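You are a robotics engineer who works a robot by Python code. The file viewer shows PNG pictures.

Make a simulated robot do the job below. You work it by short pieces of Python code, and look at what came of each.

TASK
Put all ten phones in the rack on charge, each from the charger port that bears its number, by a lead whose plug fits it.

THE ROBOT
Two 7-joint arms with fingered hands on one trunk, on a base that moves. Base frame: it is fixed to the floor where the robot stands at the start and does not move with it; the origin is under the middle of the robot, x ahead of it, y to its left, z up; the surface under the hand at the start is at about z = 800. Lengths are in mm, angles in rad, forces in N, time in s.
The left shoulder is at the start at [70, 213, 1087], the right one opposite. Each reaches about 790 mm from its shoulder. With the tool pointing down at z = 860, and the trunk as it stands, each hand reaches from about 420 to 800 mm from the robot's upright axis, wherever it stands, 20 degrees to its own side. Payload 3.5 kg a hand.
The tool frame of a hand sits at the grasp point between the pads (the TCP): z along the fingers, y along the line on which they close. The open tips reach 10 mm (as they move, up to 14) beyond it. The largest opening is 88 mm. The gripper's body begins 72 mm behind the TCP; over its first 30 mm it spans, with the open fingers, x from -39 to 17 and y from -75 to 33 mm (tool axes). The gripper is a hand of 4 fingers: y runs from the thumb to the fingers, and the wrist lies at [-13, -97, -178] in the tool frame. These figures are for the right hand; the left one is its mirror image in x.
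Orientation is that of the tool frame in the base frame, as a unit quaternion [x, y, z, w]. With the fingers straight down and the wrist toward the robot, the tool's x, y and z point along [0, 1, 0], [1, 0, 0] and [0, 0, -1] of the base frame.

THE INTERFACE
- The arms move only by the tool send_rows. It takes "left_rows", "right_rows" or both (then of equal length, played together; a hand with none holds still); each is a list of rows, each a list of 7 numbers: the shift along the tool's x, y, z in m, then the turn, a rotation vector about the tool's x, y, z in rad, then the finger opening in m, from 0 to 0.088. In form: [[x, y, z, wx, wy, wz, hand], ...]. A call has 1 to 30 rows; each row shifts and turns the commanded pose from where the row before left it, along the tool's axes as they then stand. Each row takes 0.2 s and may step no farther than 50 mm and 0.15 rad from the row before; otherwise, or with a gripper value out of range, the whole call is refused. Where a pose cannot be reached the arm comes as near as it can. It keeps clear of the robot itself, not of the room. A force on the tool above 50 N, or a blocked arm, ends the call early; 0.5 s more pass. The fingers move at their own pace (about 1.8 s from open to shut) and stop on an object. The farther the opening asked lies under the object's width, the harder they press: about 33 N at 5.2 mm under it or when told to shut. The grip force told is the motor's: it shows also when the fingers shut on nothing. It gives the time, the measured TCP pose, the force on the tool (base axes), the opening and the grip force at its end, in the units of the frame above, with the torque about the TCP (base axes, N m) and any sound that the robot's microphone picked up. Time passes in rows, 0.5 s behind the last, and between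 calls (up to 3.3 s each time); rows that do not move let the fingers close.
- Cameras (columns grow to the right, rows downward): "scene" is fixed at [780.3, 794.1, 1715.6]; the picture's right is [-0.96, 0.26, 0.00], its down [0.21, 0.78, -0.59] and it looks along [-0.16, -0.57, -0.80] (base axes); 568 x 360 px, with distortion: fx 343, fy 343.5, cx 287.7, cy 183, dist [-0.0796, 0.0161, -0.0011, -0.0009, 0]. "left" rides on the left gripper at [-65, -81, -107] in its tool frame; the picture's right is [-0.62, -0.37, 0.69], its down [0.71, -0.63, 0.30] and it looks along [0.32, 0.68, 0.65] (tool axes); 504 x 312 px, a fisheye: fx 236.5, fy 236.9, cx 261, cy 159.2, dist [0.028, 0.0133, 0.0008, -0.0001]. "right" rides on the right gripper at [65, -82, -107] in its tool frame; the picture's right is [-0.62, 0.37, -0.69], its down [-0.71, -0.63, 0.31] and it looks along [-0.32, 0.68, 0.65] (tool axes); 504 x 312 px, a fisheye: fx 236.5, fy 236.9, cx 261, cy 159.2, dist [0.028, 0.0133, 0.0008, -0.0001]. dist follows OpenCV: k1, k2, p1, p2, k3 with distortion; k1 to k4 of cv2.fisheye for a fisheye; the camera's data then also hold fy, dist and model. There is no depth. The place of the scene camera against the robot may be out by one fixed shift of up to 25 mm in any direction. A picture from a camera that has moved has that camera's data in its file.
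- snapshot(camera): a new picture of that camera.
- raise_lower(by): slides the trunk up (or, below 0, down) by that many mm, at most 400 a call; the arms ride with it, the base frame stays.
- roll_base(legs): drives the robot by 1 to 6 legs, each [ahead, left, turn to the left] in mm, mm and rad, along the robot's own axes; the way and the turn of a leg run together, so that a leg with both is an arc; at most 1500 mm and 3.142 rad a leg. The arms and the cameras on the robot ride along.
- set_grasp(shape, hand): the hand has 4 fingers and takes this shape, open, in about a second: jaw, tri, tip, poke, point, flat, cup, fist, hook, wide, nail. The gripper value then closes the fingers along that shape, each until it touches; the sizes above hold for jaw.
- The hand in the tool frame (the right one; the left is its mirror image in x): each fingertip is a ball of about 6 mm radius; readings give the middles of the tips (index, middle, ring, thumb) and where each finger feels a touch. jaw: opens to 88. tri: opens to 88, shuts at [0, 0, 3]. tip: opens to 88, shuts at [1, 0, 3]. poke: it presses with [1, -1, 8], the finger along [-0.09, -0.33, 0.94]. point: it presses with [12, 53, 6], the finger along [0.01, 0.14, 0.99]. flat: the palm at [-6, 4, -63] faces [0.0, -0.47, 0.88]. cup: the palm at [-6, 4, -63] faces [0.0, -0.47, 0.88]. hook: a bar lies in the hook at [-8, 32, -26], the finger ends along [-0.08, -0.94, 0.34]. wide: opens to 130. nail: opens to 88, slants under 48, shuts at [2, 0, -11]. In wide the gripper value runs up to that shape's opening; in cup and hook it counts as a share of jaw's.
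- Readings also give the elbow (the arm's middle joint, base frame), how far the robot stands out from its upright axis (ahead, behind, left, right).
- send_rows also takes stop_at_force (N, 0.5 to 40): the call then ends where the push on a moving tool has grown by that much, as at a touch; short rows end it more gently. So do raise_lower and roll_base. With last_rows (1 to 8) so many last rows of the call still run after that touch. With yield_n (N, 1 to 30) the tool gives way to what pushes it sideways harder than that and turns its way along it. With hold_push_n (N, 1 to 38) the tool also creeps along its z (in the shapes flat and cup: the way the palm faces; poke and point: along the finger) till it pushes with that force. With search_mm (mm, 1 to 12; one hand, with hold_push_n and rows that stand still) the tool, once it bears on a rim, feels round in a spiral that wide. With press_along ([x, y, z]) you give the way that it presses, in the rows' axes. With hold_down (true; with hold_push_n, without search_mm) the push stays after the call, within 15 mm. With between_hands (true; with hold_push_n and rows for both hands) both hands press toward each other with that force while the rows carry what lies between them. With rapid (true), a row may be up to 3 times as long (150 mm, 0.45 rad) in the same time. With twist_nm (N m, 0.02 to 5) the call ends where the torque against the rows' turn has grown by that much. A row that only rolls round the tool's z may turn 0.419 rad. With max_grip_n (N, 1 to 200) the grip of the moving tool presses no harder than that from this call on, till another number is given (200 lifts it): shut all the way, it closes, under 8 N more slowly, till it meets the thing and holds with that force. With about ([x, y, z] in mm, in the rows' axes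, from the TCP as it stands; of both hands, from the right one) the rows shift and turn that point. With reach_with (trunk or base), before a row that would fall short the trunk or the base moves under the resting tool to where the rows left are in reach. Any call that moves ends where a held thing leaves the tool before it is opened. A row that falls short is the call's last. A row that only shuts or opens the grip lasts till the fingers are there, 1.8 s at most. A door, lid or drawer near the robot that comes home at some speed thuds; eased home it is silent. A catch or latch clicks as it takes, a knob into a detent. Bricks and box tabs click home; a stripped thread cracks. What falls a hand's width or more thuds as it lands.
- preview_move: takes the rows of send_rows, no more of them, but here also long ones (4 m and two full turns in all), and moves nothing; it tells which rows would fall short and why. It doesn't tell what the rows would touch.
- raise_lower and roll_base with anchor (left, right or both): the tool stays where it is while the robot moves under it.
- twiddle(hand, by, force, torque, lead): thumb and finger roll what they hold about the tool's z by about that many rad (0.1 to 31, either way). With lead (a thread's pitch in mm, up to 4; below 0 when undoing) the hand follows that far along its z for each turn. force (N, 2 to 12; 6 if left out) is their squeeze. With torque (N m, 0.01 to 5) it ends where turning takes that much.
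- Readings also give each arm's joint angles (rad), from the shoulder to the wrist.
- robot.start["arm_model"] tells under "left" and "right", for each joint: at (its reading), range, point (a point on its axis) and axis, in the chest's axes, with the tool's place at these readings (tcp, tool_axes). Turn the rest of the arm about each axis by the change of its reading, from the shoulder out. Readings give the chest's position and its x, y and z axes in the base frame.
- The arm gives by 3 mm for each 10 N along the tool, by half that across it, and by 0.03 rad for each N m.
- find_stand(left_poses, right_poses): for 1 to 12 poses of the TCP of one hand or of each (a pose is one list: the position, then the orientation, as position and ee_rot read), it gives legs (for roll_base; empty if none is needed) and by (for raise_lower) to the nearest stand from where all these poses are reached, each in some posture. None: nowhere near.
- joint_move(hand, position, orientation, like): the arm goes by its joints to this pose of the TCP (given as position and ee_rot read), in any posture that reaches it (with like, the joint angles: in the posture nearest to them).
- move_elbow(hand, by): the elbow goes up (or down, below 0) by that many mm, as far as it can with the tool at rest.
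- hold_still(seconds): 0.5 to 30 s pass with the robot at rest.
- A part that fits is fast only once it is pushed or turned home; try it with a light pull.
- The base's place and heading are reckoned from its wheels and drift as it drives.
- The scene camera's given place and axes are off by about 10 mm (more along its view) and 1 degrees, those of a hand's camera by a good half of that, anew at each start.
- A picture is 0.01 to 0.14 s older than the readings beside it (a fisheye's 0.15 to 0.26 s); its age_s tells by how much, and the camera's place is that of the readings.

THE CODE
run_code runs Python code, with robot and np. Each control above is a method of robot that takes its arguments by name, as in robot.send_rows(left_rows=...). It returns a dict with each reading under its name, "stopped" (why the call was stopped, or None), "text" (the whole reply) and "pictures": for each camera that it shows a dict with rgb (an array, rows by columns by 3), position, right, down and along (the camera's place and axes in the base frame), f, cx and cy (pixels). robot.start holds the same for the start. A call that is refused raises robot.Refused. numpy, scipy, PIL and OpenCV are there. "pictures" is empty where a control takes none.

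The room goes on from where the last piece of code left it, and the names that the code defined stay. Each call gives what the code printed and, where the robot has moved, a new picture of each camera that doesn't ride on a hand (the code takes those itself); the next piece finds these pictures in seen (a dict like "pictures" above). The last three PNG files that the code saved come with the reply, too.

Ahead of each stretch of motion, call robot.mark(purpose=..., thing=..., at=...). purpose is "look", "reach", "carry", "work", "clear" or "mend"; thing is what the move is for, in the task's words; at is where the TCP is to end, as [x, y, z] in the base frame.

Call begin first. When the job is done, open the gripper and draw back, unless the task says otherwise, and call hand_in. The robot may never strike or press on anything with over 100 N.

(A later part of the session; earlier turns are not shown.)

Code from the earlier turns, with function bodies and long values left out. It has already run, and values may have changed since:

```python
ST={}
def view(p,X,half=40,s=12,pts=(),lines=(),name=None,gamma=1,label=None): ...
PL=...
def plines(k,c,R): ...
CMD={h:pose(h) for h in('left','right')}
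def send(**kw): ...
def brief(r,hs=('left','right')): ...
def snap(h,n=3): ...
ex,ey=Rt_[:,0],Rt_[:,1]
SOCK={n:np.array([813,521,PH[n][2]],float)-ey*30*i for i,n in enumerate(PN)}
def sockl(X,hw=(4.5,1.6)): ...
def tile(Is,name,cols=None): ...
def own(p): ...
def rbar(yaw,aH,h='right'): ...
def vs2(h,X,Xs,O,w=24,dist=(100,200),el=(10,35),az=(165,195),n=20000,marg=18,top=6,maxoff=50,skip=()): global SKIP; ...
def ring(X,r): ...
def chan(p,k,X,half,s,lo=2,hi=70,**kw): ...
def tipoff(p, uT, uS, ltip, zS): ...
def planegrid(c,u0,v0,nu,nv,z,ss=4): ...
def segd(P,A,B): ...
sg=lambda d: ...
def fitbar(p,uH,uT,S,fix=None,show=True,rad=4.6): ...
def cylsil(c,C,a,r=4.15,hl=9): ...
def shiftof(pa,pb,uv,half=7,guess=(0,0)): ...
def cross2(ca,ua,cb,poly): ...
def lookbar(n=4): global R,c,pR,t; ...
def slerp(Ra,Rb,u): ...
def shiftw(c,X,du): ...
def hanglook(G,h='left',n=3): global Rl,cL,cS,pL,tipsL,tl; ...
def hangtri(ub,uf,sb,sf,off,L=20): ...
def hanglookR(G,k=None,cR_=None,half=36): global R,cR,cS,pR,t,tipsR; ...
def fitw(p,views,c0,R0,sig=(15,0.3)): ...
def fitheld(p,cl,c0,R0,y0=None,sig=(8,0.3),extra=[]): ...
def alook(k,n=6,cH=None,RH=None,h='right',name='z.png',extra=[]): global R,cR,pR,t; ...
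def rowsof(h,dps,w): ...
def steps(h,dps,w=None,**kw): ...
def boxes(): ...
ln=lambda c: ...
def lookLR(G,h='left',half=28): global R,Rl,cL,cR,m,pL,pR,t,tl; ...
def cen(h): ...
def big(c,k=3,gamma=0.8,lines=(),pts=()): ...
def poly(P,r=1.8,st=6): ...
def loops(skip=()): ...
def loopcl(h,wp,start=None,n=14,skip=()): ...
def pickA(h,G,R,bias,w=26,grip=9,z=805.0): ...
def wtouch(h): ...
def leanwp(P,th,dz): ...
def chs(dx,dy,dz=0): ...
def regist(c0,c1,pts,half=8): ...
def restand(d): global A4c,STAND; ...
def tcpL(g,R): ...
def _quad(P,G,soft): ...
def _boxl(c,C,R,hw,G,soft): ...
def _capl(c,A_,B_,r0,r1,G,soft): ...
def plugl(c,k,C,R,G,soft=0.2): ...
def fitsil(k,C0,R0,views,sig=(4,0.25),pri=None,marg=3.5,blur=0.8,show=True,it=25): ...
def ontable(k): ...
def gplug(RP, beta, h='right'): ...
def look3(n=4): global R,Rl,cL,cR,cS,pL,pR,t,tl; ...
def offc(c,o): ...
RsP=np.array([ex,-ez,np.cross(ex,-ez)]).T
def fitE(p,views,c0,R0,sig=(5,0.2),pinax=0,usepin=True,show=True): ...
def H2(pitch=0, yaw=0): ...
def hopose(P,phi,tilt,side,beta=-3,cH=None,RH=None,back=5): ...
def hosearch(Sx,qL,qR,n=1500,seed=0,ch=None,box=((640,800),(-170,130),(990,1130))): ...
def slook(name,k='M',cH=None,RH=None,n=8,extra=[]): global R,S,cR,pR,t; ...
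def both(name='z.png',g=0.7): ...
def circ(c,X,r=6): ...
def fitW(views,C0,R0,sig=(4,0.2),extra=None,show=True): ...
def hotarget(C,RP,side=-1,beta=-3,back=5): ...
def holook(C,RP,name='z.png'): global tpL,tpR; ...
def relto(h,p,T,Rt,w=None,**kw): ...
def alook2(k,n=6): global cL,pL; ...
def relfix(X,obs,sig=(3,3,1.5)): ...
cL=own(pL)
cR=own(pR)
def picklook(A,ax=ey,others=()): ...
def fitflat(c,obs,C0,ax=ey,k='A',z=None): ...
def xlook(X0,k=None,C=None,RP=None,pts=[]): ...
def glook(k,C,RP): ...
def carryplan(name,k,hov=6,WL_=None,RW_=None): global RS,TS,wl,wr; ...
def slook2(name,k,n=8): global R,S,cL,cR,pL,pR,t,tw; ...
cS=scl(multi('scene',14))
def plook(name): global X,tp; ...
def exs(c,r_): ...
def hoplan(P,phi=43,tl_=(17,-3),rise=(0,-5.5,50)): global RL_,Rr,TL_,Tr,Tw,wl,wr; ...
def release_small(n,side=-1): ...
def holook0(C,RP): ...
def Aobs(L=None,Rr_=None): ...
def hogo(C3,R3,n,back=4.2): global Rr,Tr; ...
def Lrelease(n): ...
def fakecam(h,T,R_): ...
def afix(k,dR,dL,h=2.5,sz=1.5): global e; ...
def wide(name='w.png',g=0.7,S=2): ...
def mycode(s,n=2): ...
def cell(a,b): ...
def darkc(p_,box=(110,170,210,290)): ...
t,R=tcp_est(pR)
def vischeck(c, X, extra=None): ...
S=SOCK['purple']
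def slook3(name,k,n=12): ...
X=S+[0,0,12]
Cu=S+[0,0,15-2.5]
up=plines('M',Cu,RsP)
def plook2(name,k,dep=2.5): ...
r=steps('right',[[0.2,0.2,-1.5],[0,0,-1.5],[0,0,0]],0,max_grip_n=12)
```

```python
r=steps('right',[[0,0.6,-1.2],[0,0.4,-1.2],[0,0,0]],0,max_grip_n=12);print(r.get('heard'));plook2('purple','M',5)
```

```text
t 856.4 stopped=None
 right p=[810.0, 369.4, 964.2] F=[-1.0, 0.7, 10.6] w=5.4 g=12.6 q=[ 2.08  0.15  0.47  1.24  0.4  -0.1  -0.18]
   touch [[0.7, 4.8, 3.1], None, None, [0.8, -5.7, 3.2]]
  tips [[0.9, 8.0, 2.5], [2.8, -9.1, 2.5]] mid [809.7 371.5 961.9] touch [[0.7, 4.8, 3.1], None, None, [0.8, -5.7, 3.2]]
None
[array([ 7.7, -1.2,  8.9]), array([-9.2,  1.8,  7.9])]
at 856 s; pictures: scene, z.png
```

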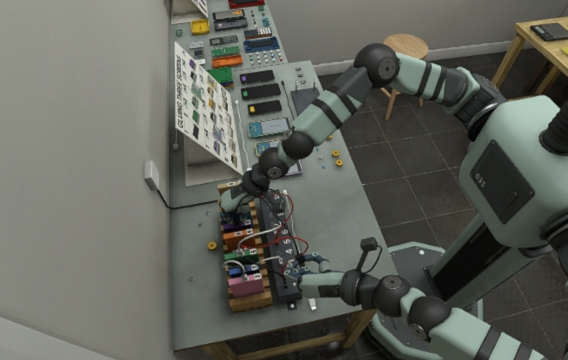

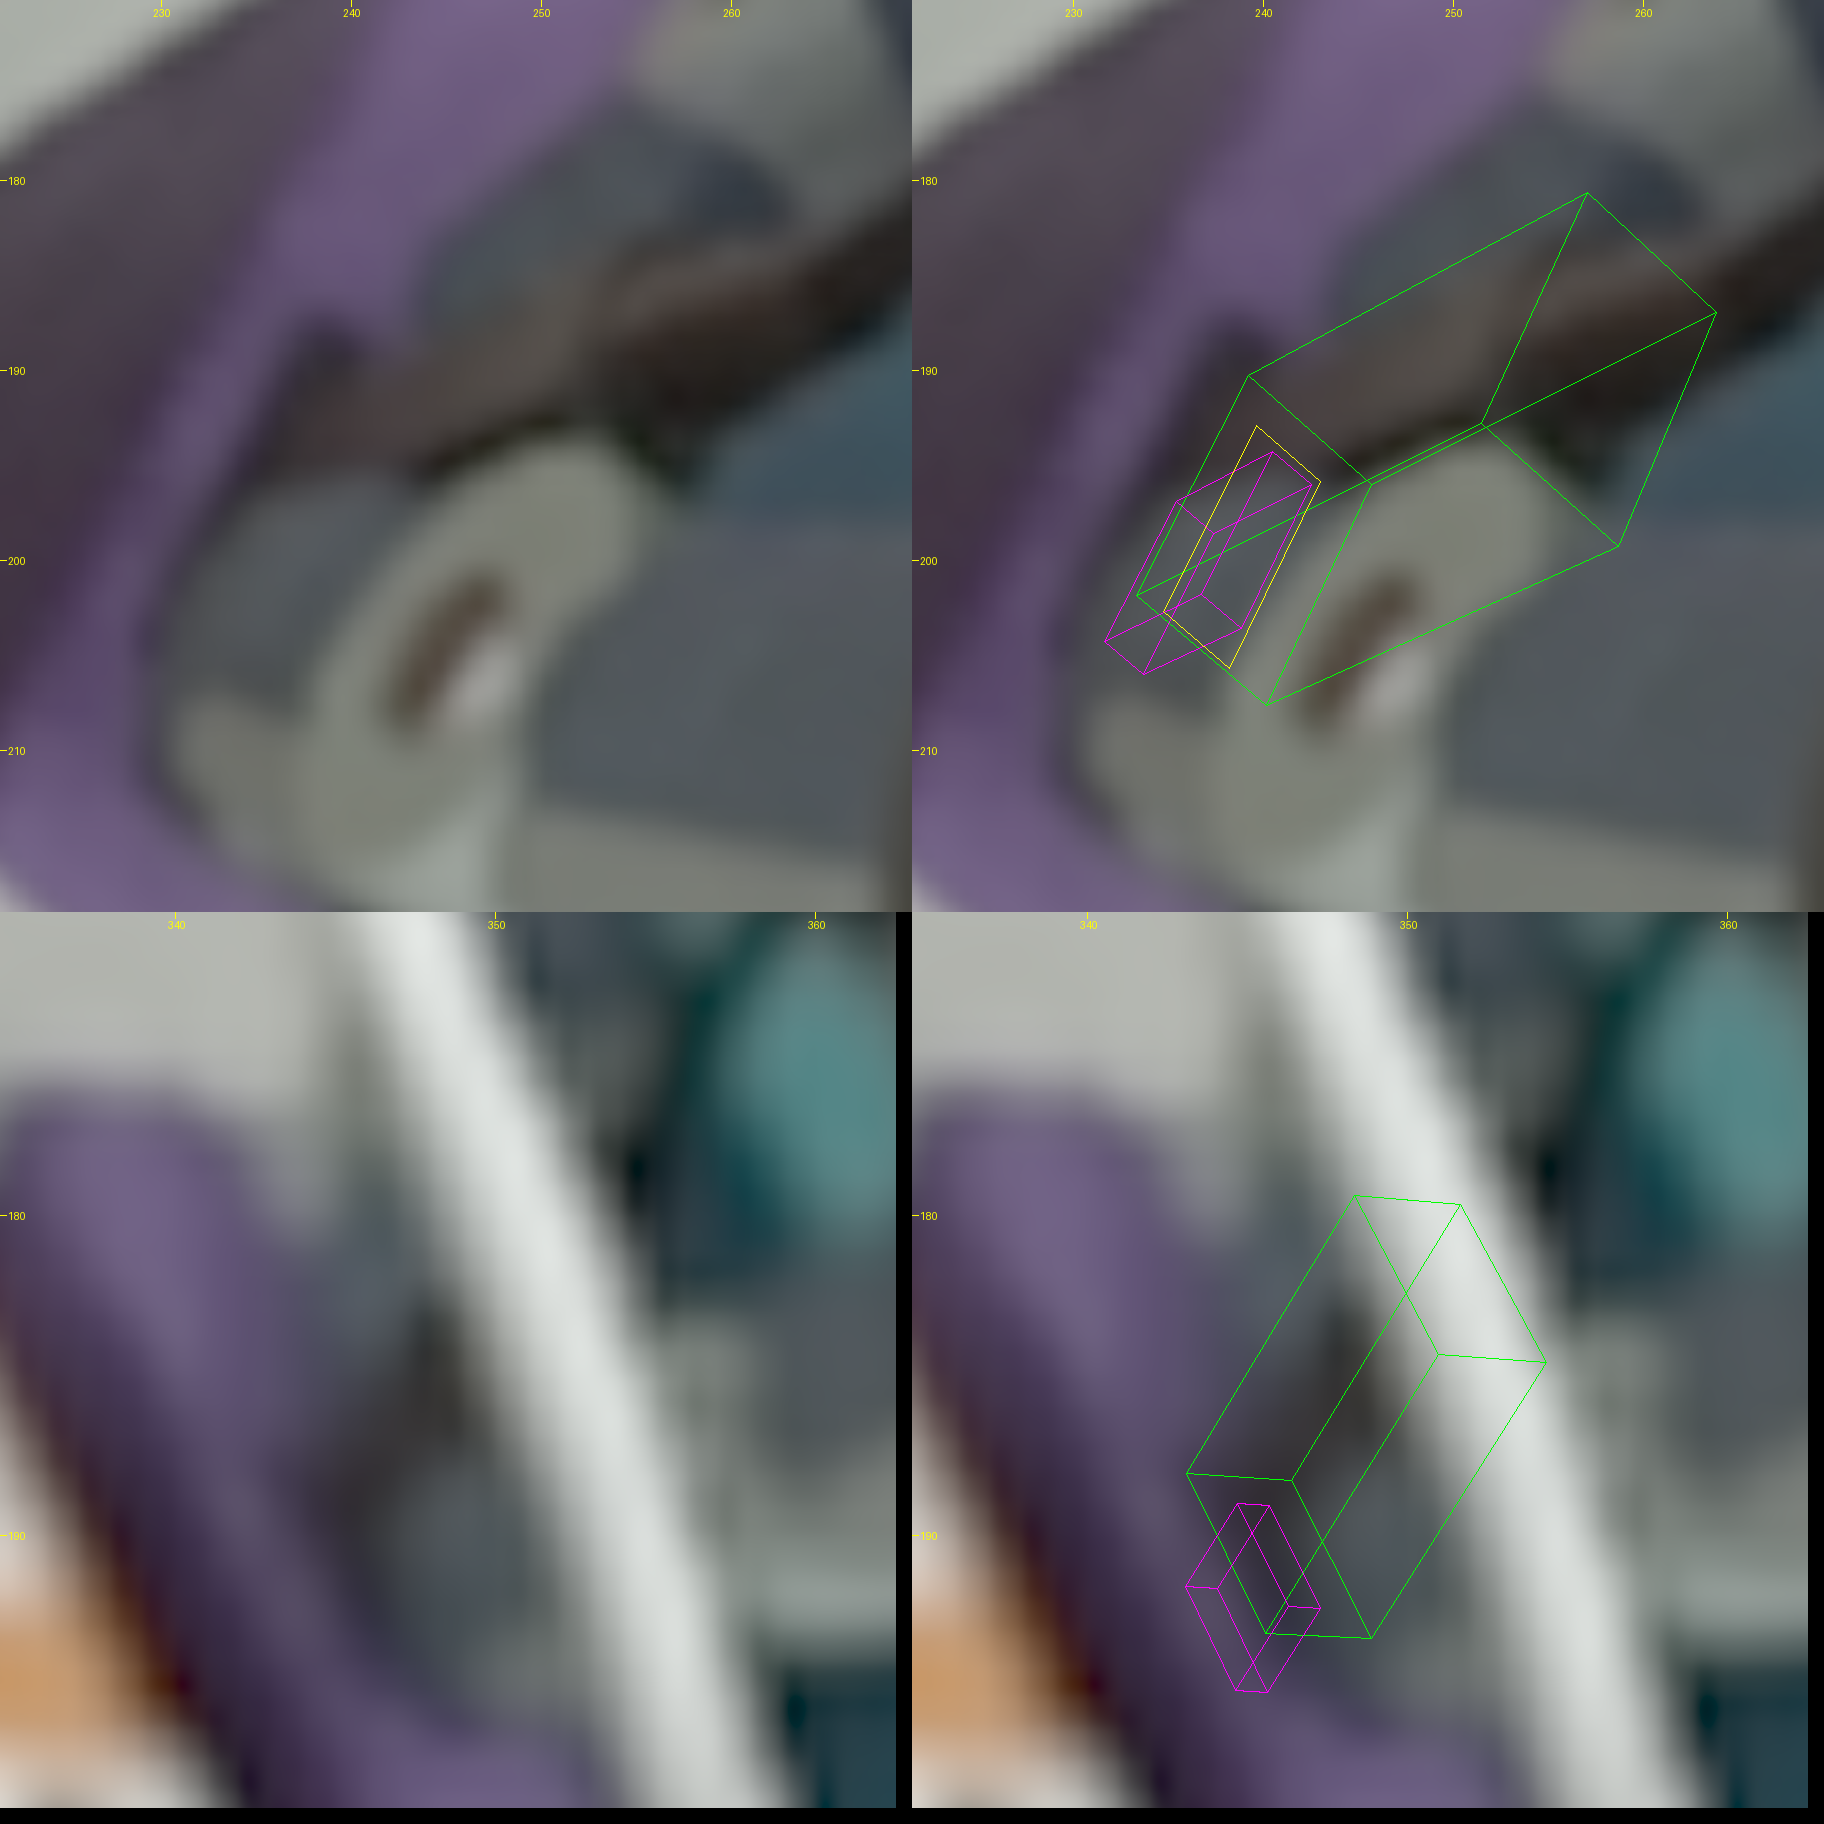

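```python
r=steps('right',[[0.3,0,-1.2],[0.2,0,-1.2],[0,0,0]],0,max_grip_n=12);print(r.get('heard'));plook2('purple','M',5.8)
```

```text
t 857.1 stopped=None
 right p=[811.3, 369.5, 962.7] F=[-1.9, -0.1, 13.3] w=5.4 g=12.1 q=[ 2.08  0.15  0.47  1.23  0.4  -0.1  -0.18]
   touch [[0.9, 5.1, 2.7], None, None, [0.7, -6.1, 3.0]]
  tips [[0.9, 8.0, 2.5], [2.8, -9.1, 2.5]] mid [811.1 371.6 960.4] touch [[0.9, 5.1, 2.7], None, None, [0.7, -6.1, 3.0]]
None
[array([ 8.6, -0.7,  8. ]), array([-8.3,  2.4,  6.9])]
at 857 s; pictures: scene, z.png
```

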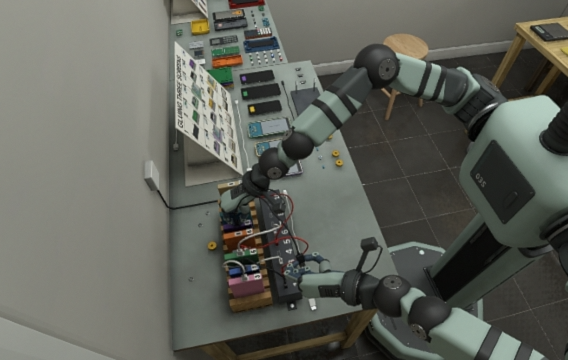

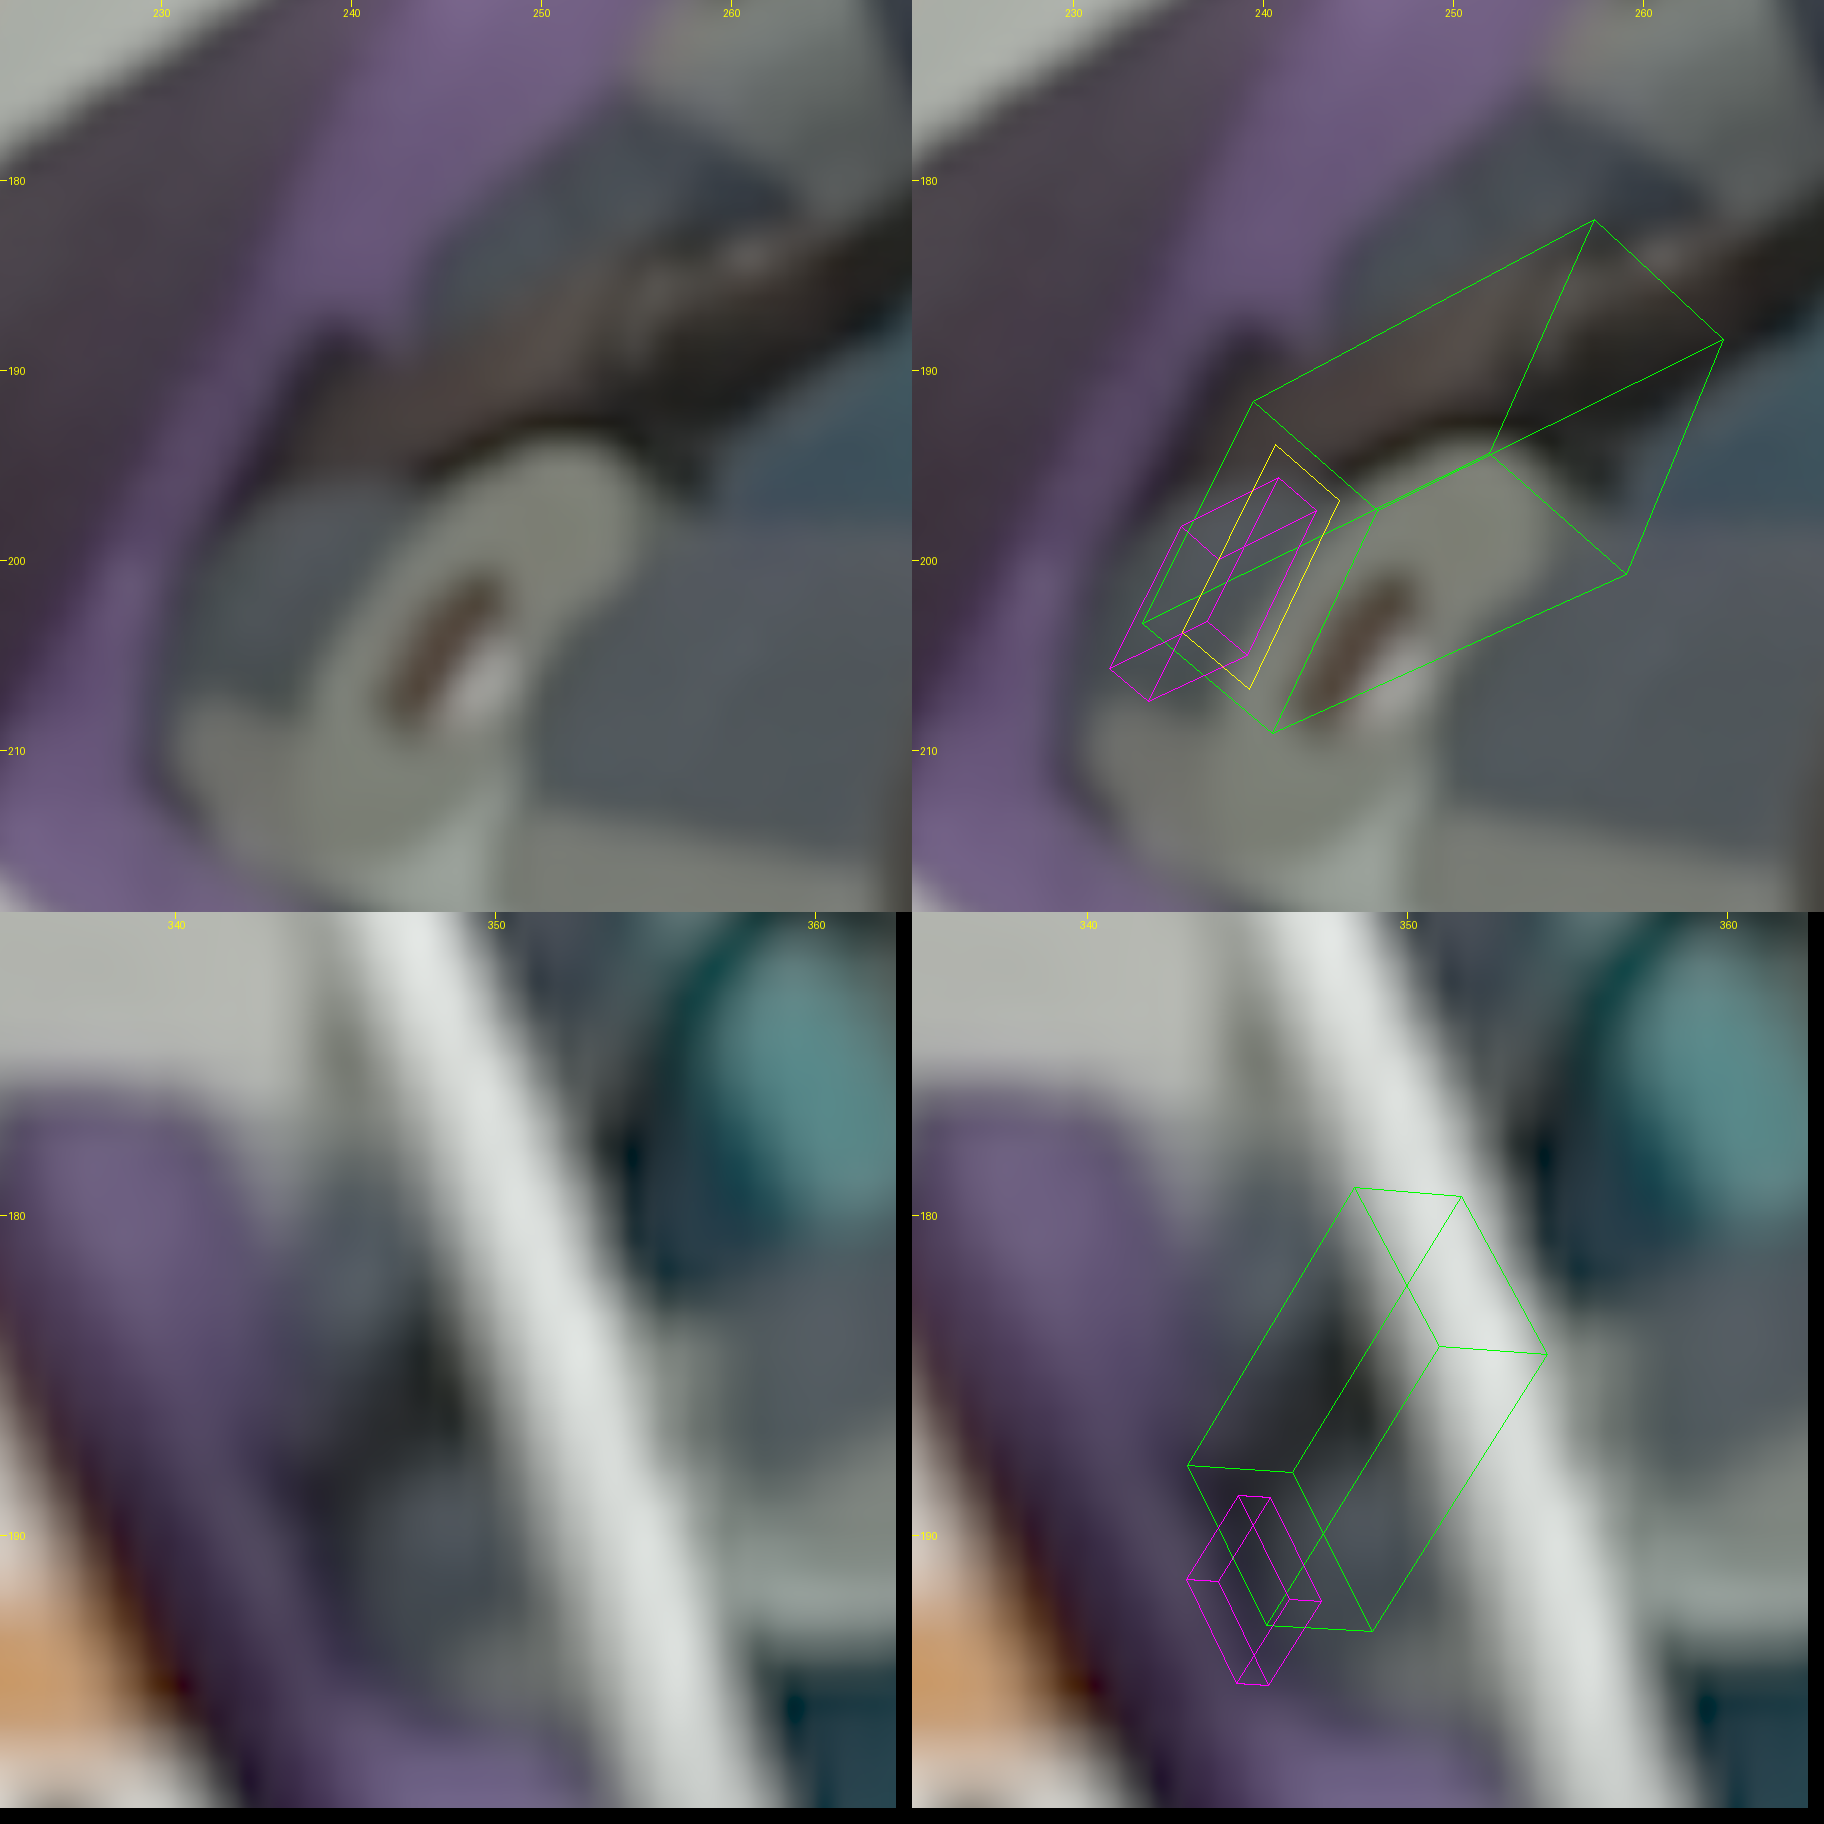

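```python
r=steps('right',[[-0.8,0,0],[-0.7,-0.3,-0.5],[0,-0.4,-0.5],[0,0,0]],0,max_grip_n=13);print(r.get('heard'));plook2('purple','M',5.8)
```

```text
t 858.0 stopped=None
 right p=[810.0, 368.3, 961.7] F=[-0.7, -1.2, 14.7] w=5.7 g=13.1 q=[ 2.08  0.16  0.47  1.24  0.39 -0.09 -0.18]
   touch [[3.6, 6.4, 3.3], None, None, [0.9, -6.7, 3.6]]
  tips [[2.9, 8.2, 3.6], [1.7, -7.9, 2.0]] mid [810.5 370.8 959.2] touch [[3.6, 6.4, 3.3], None, None, [0.9, -6.7, 3.6]]
None
[array([8.4, 0.4, 6.7]), array([-7.8,  0.2,  6.9])]
at 858 s; pictures: scene, z.png
```

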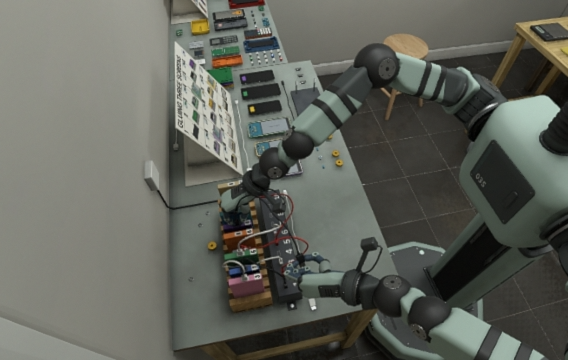

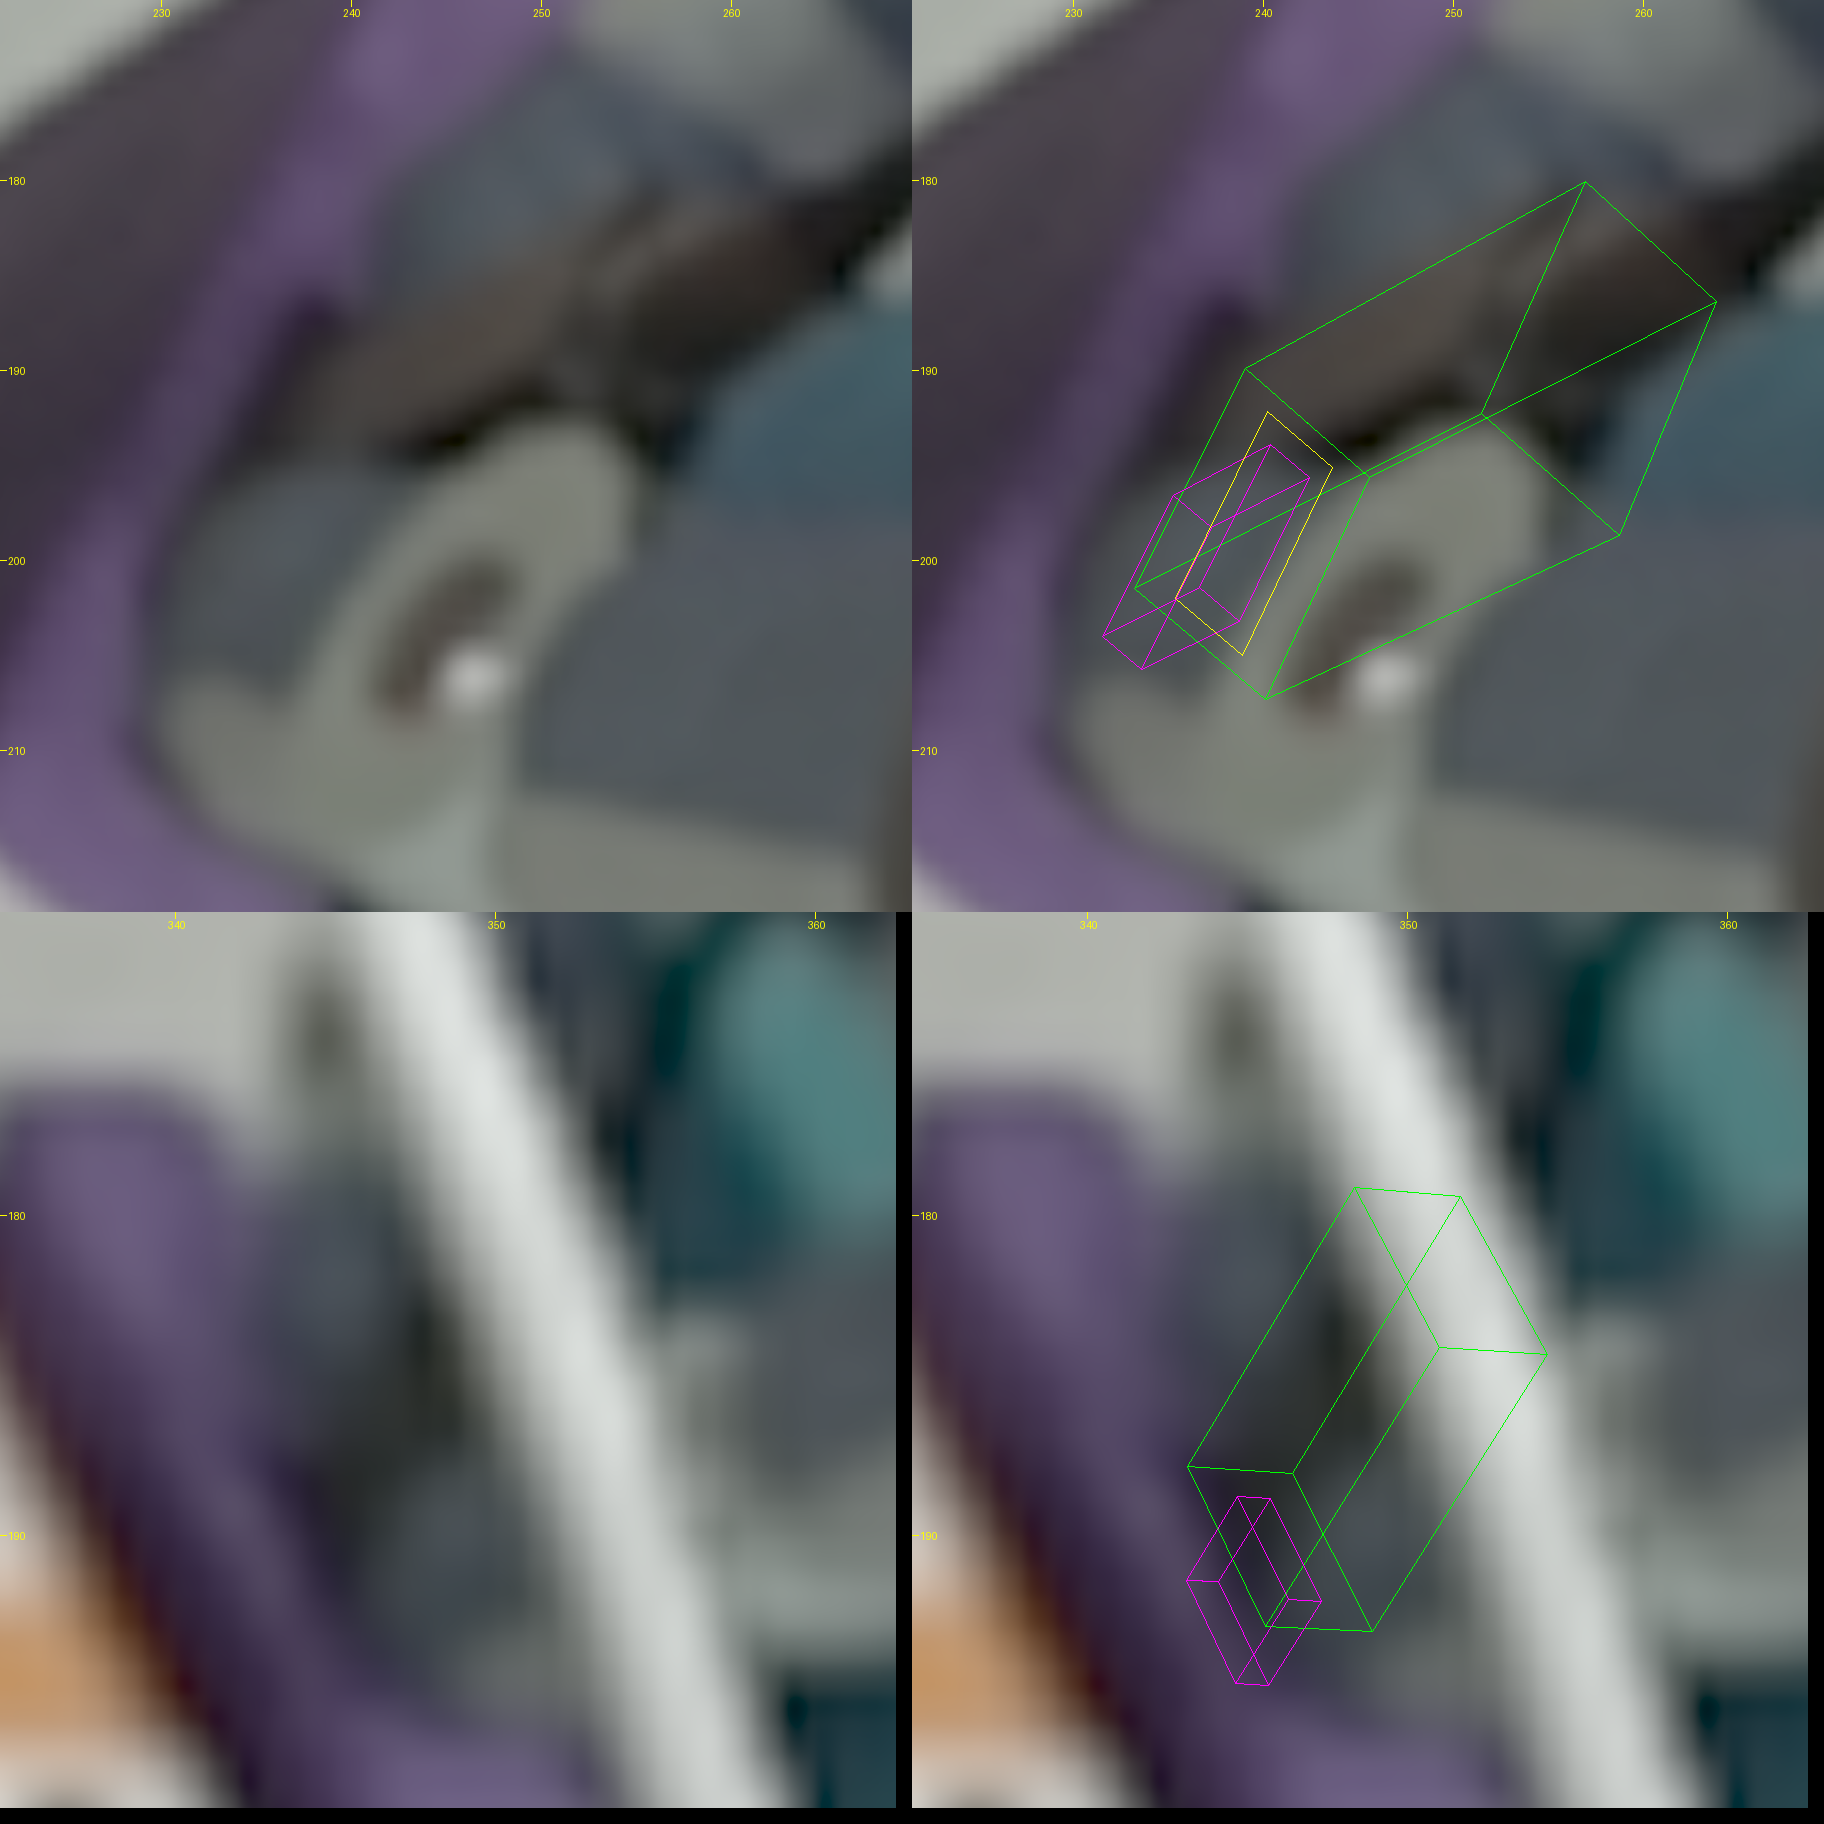

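```python
c0=CMD['right'][0];print(c0)
dz=969.5-c0[2];dy=370.3-c0[1];dx=810.2-c0[0]
robot.mark(purpose='mend',thing='small plug in phone 4: pinch it higher',at=[810,370,969])
r=send(right_rows=rowsof('right',[[0,0,dz*.22]]*2,0)+rowsof('right',[[dx/2,dy/2,dz*.14]]*2+[[0,0,dz*.14]]*2+[[0,0,0]],18));brief(r,['right']);print(r.get('heard'))
plook2('purple','M',5.8)
```

```text
[808.8 369.3 953.8]
t 859.9 stopped=None
 right p=[810.3, 368.4, 968.6] F=[-0.5, 0.0, 0.2] w=18.4 g=0.1 q=[ 2.1   0.15  0.47  1.24  0.4  -0.12 -0.18]
None
[array([15.4, -1. , 12.4]), array([-15.3,   0.2,  12.8])]
at 860 s; pictures: scene, z.png
```

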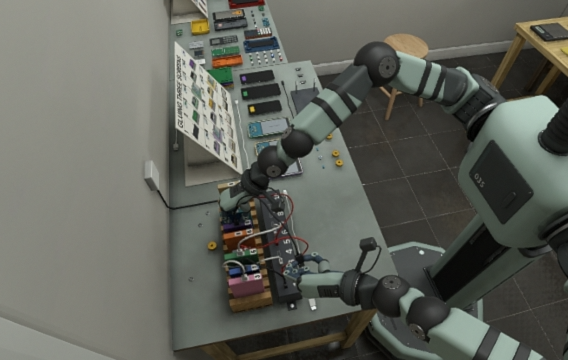

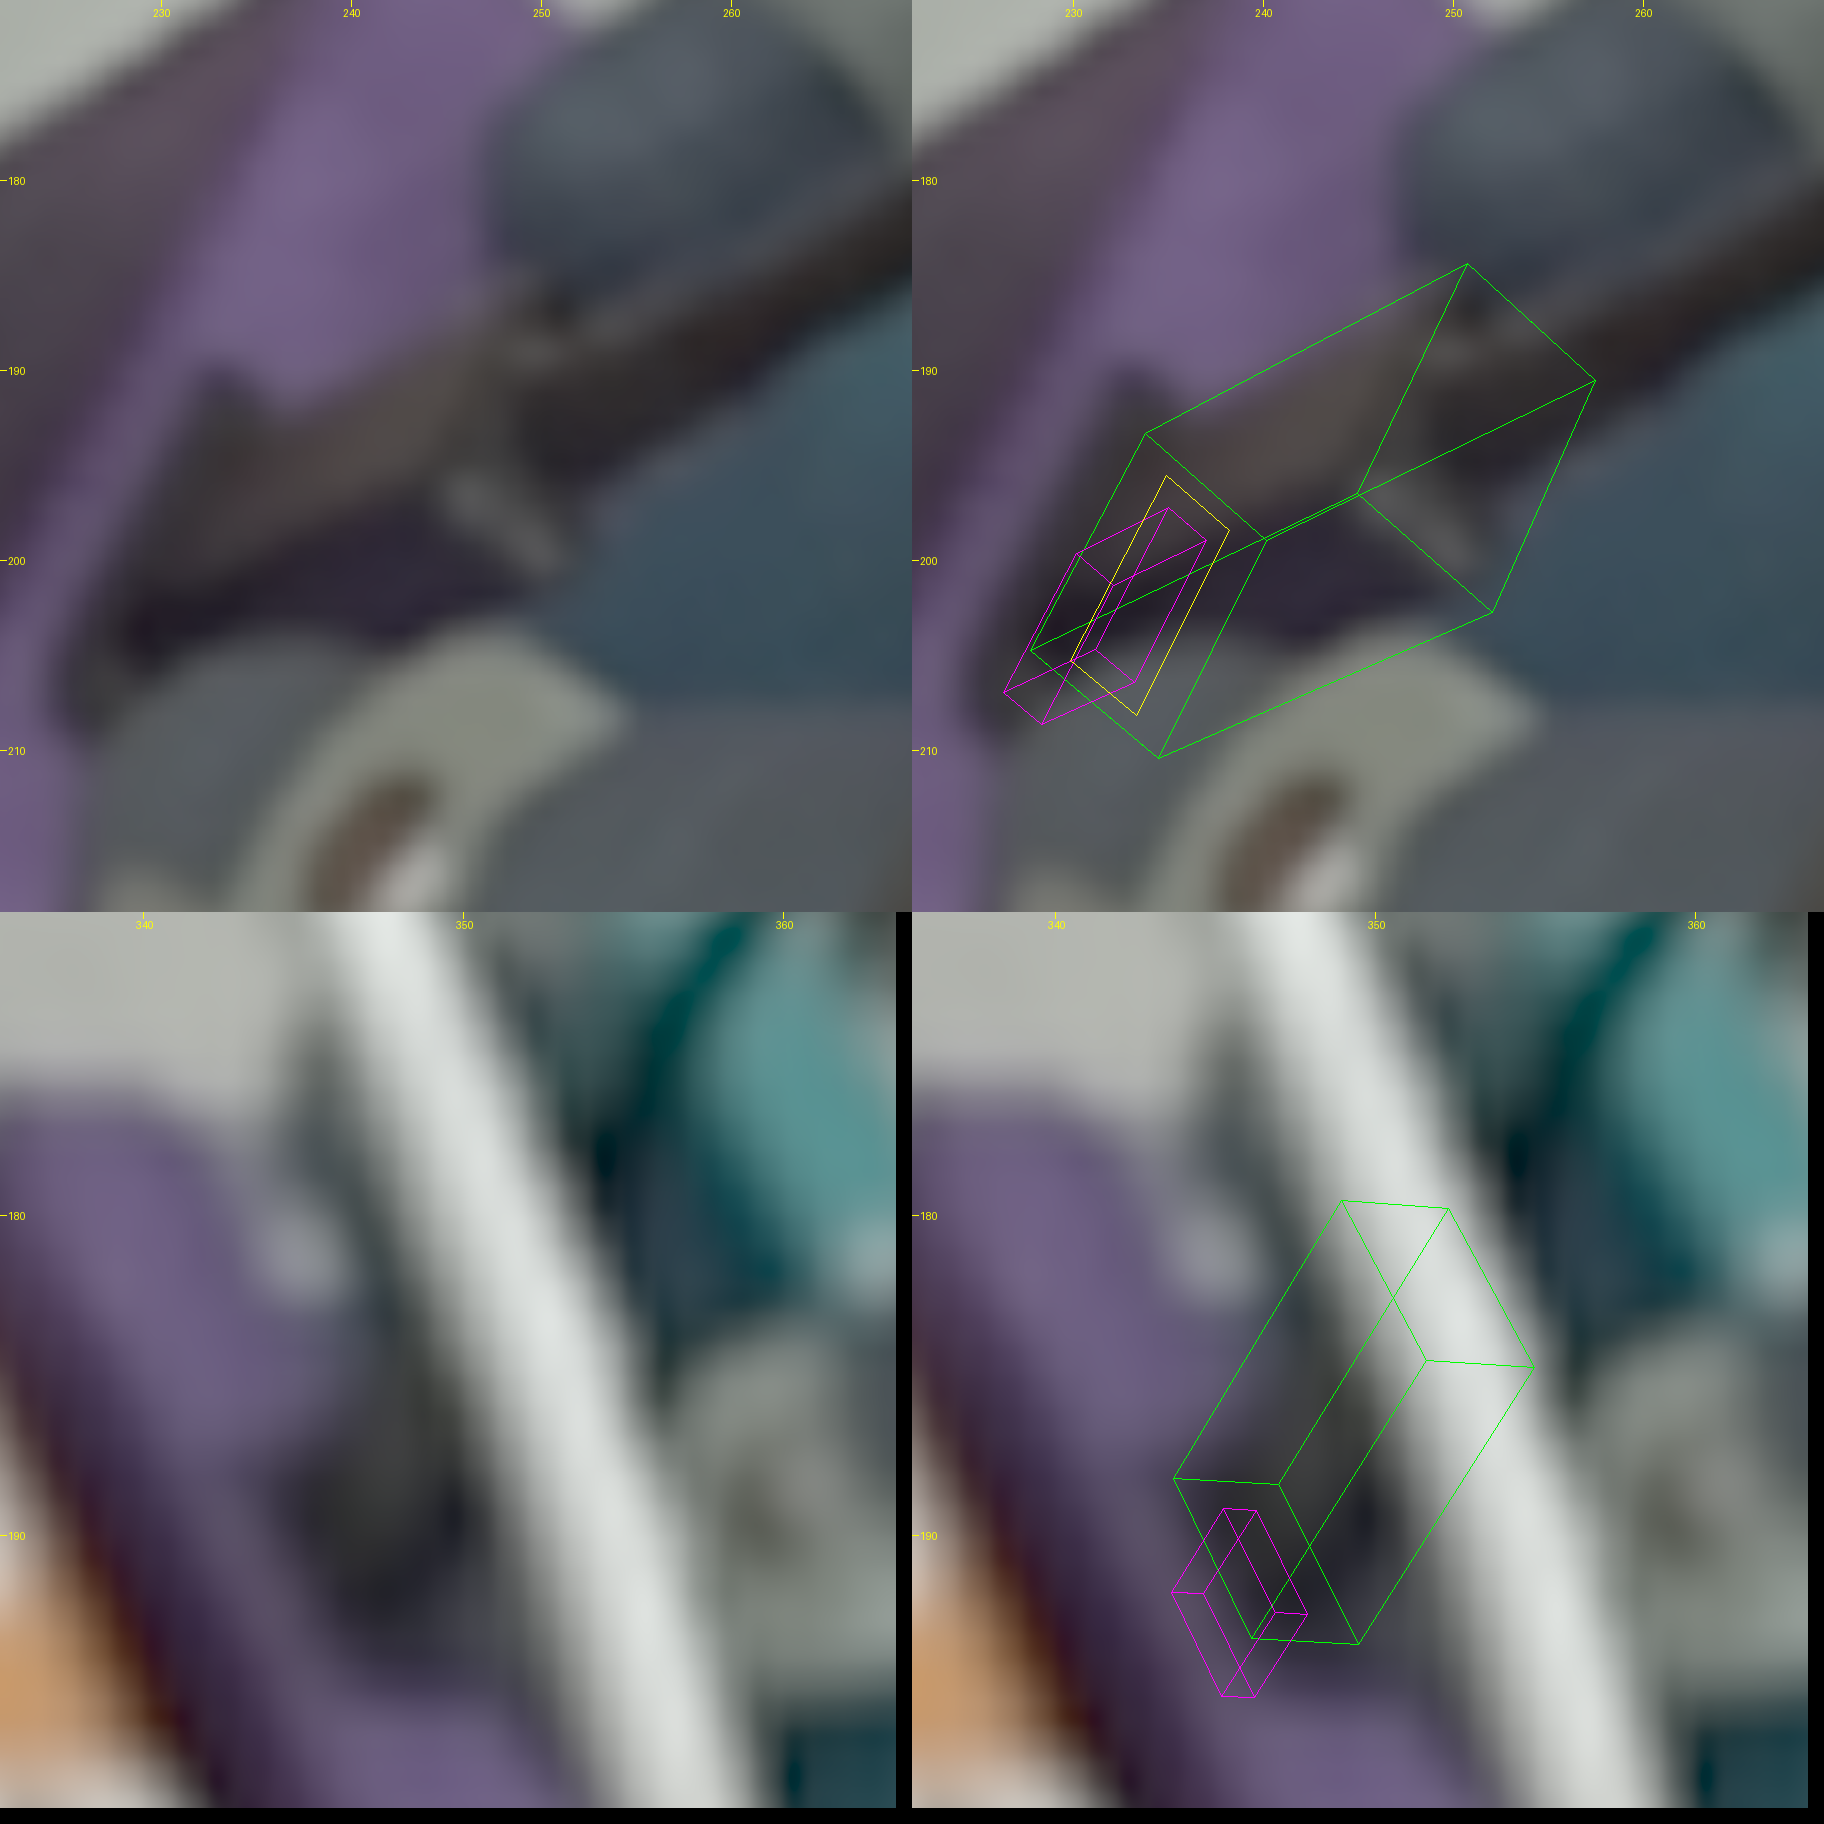

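```python
pR=snap('right',24);cR=own(pR)
Sb=SOCK['blue']
def patch(S_,a=8.06,b=3.5): return ([S_+ex*i*a+ey*j*b for i,j in((1,1),(1,-1),(-1,-1),(-1,1),(1,1))],(255,255,0))
tile([chan(cR,(.3,.6,.1),(238,197),19,24,lo=1,hi=75),chan(cR,(.3,.6,.1),Sb+[0,0,9],19,24,lo=1,hi=75),view(cR,(238,197),19,24,gamma=0.45),view(cR,Sb+[0,0,9],19,24,gamma=0.5,lines=plines('M',Sb+[0,0,9.2],RsP)+[patch(Sb)])],'z.png',2)
```

```text
at 860 s; pictures: z.png
```

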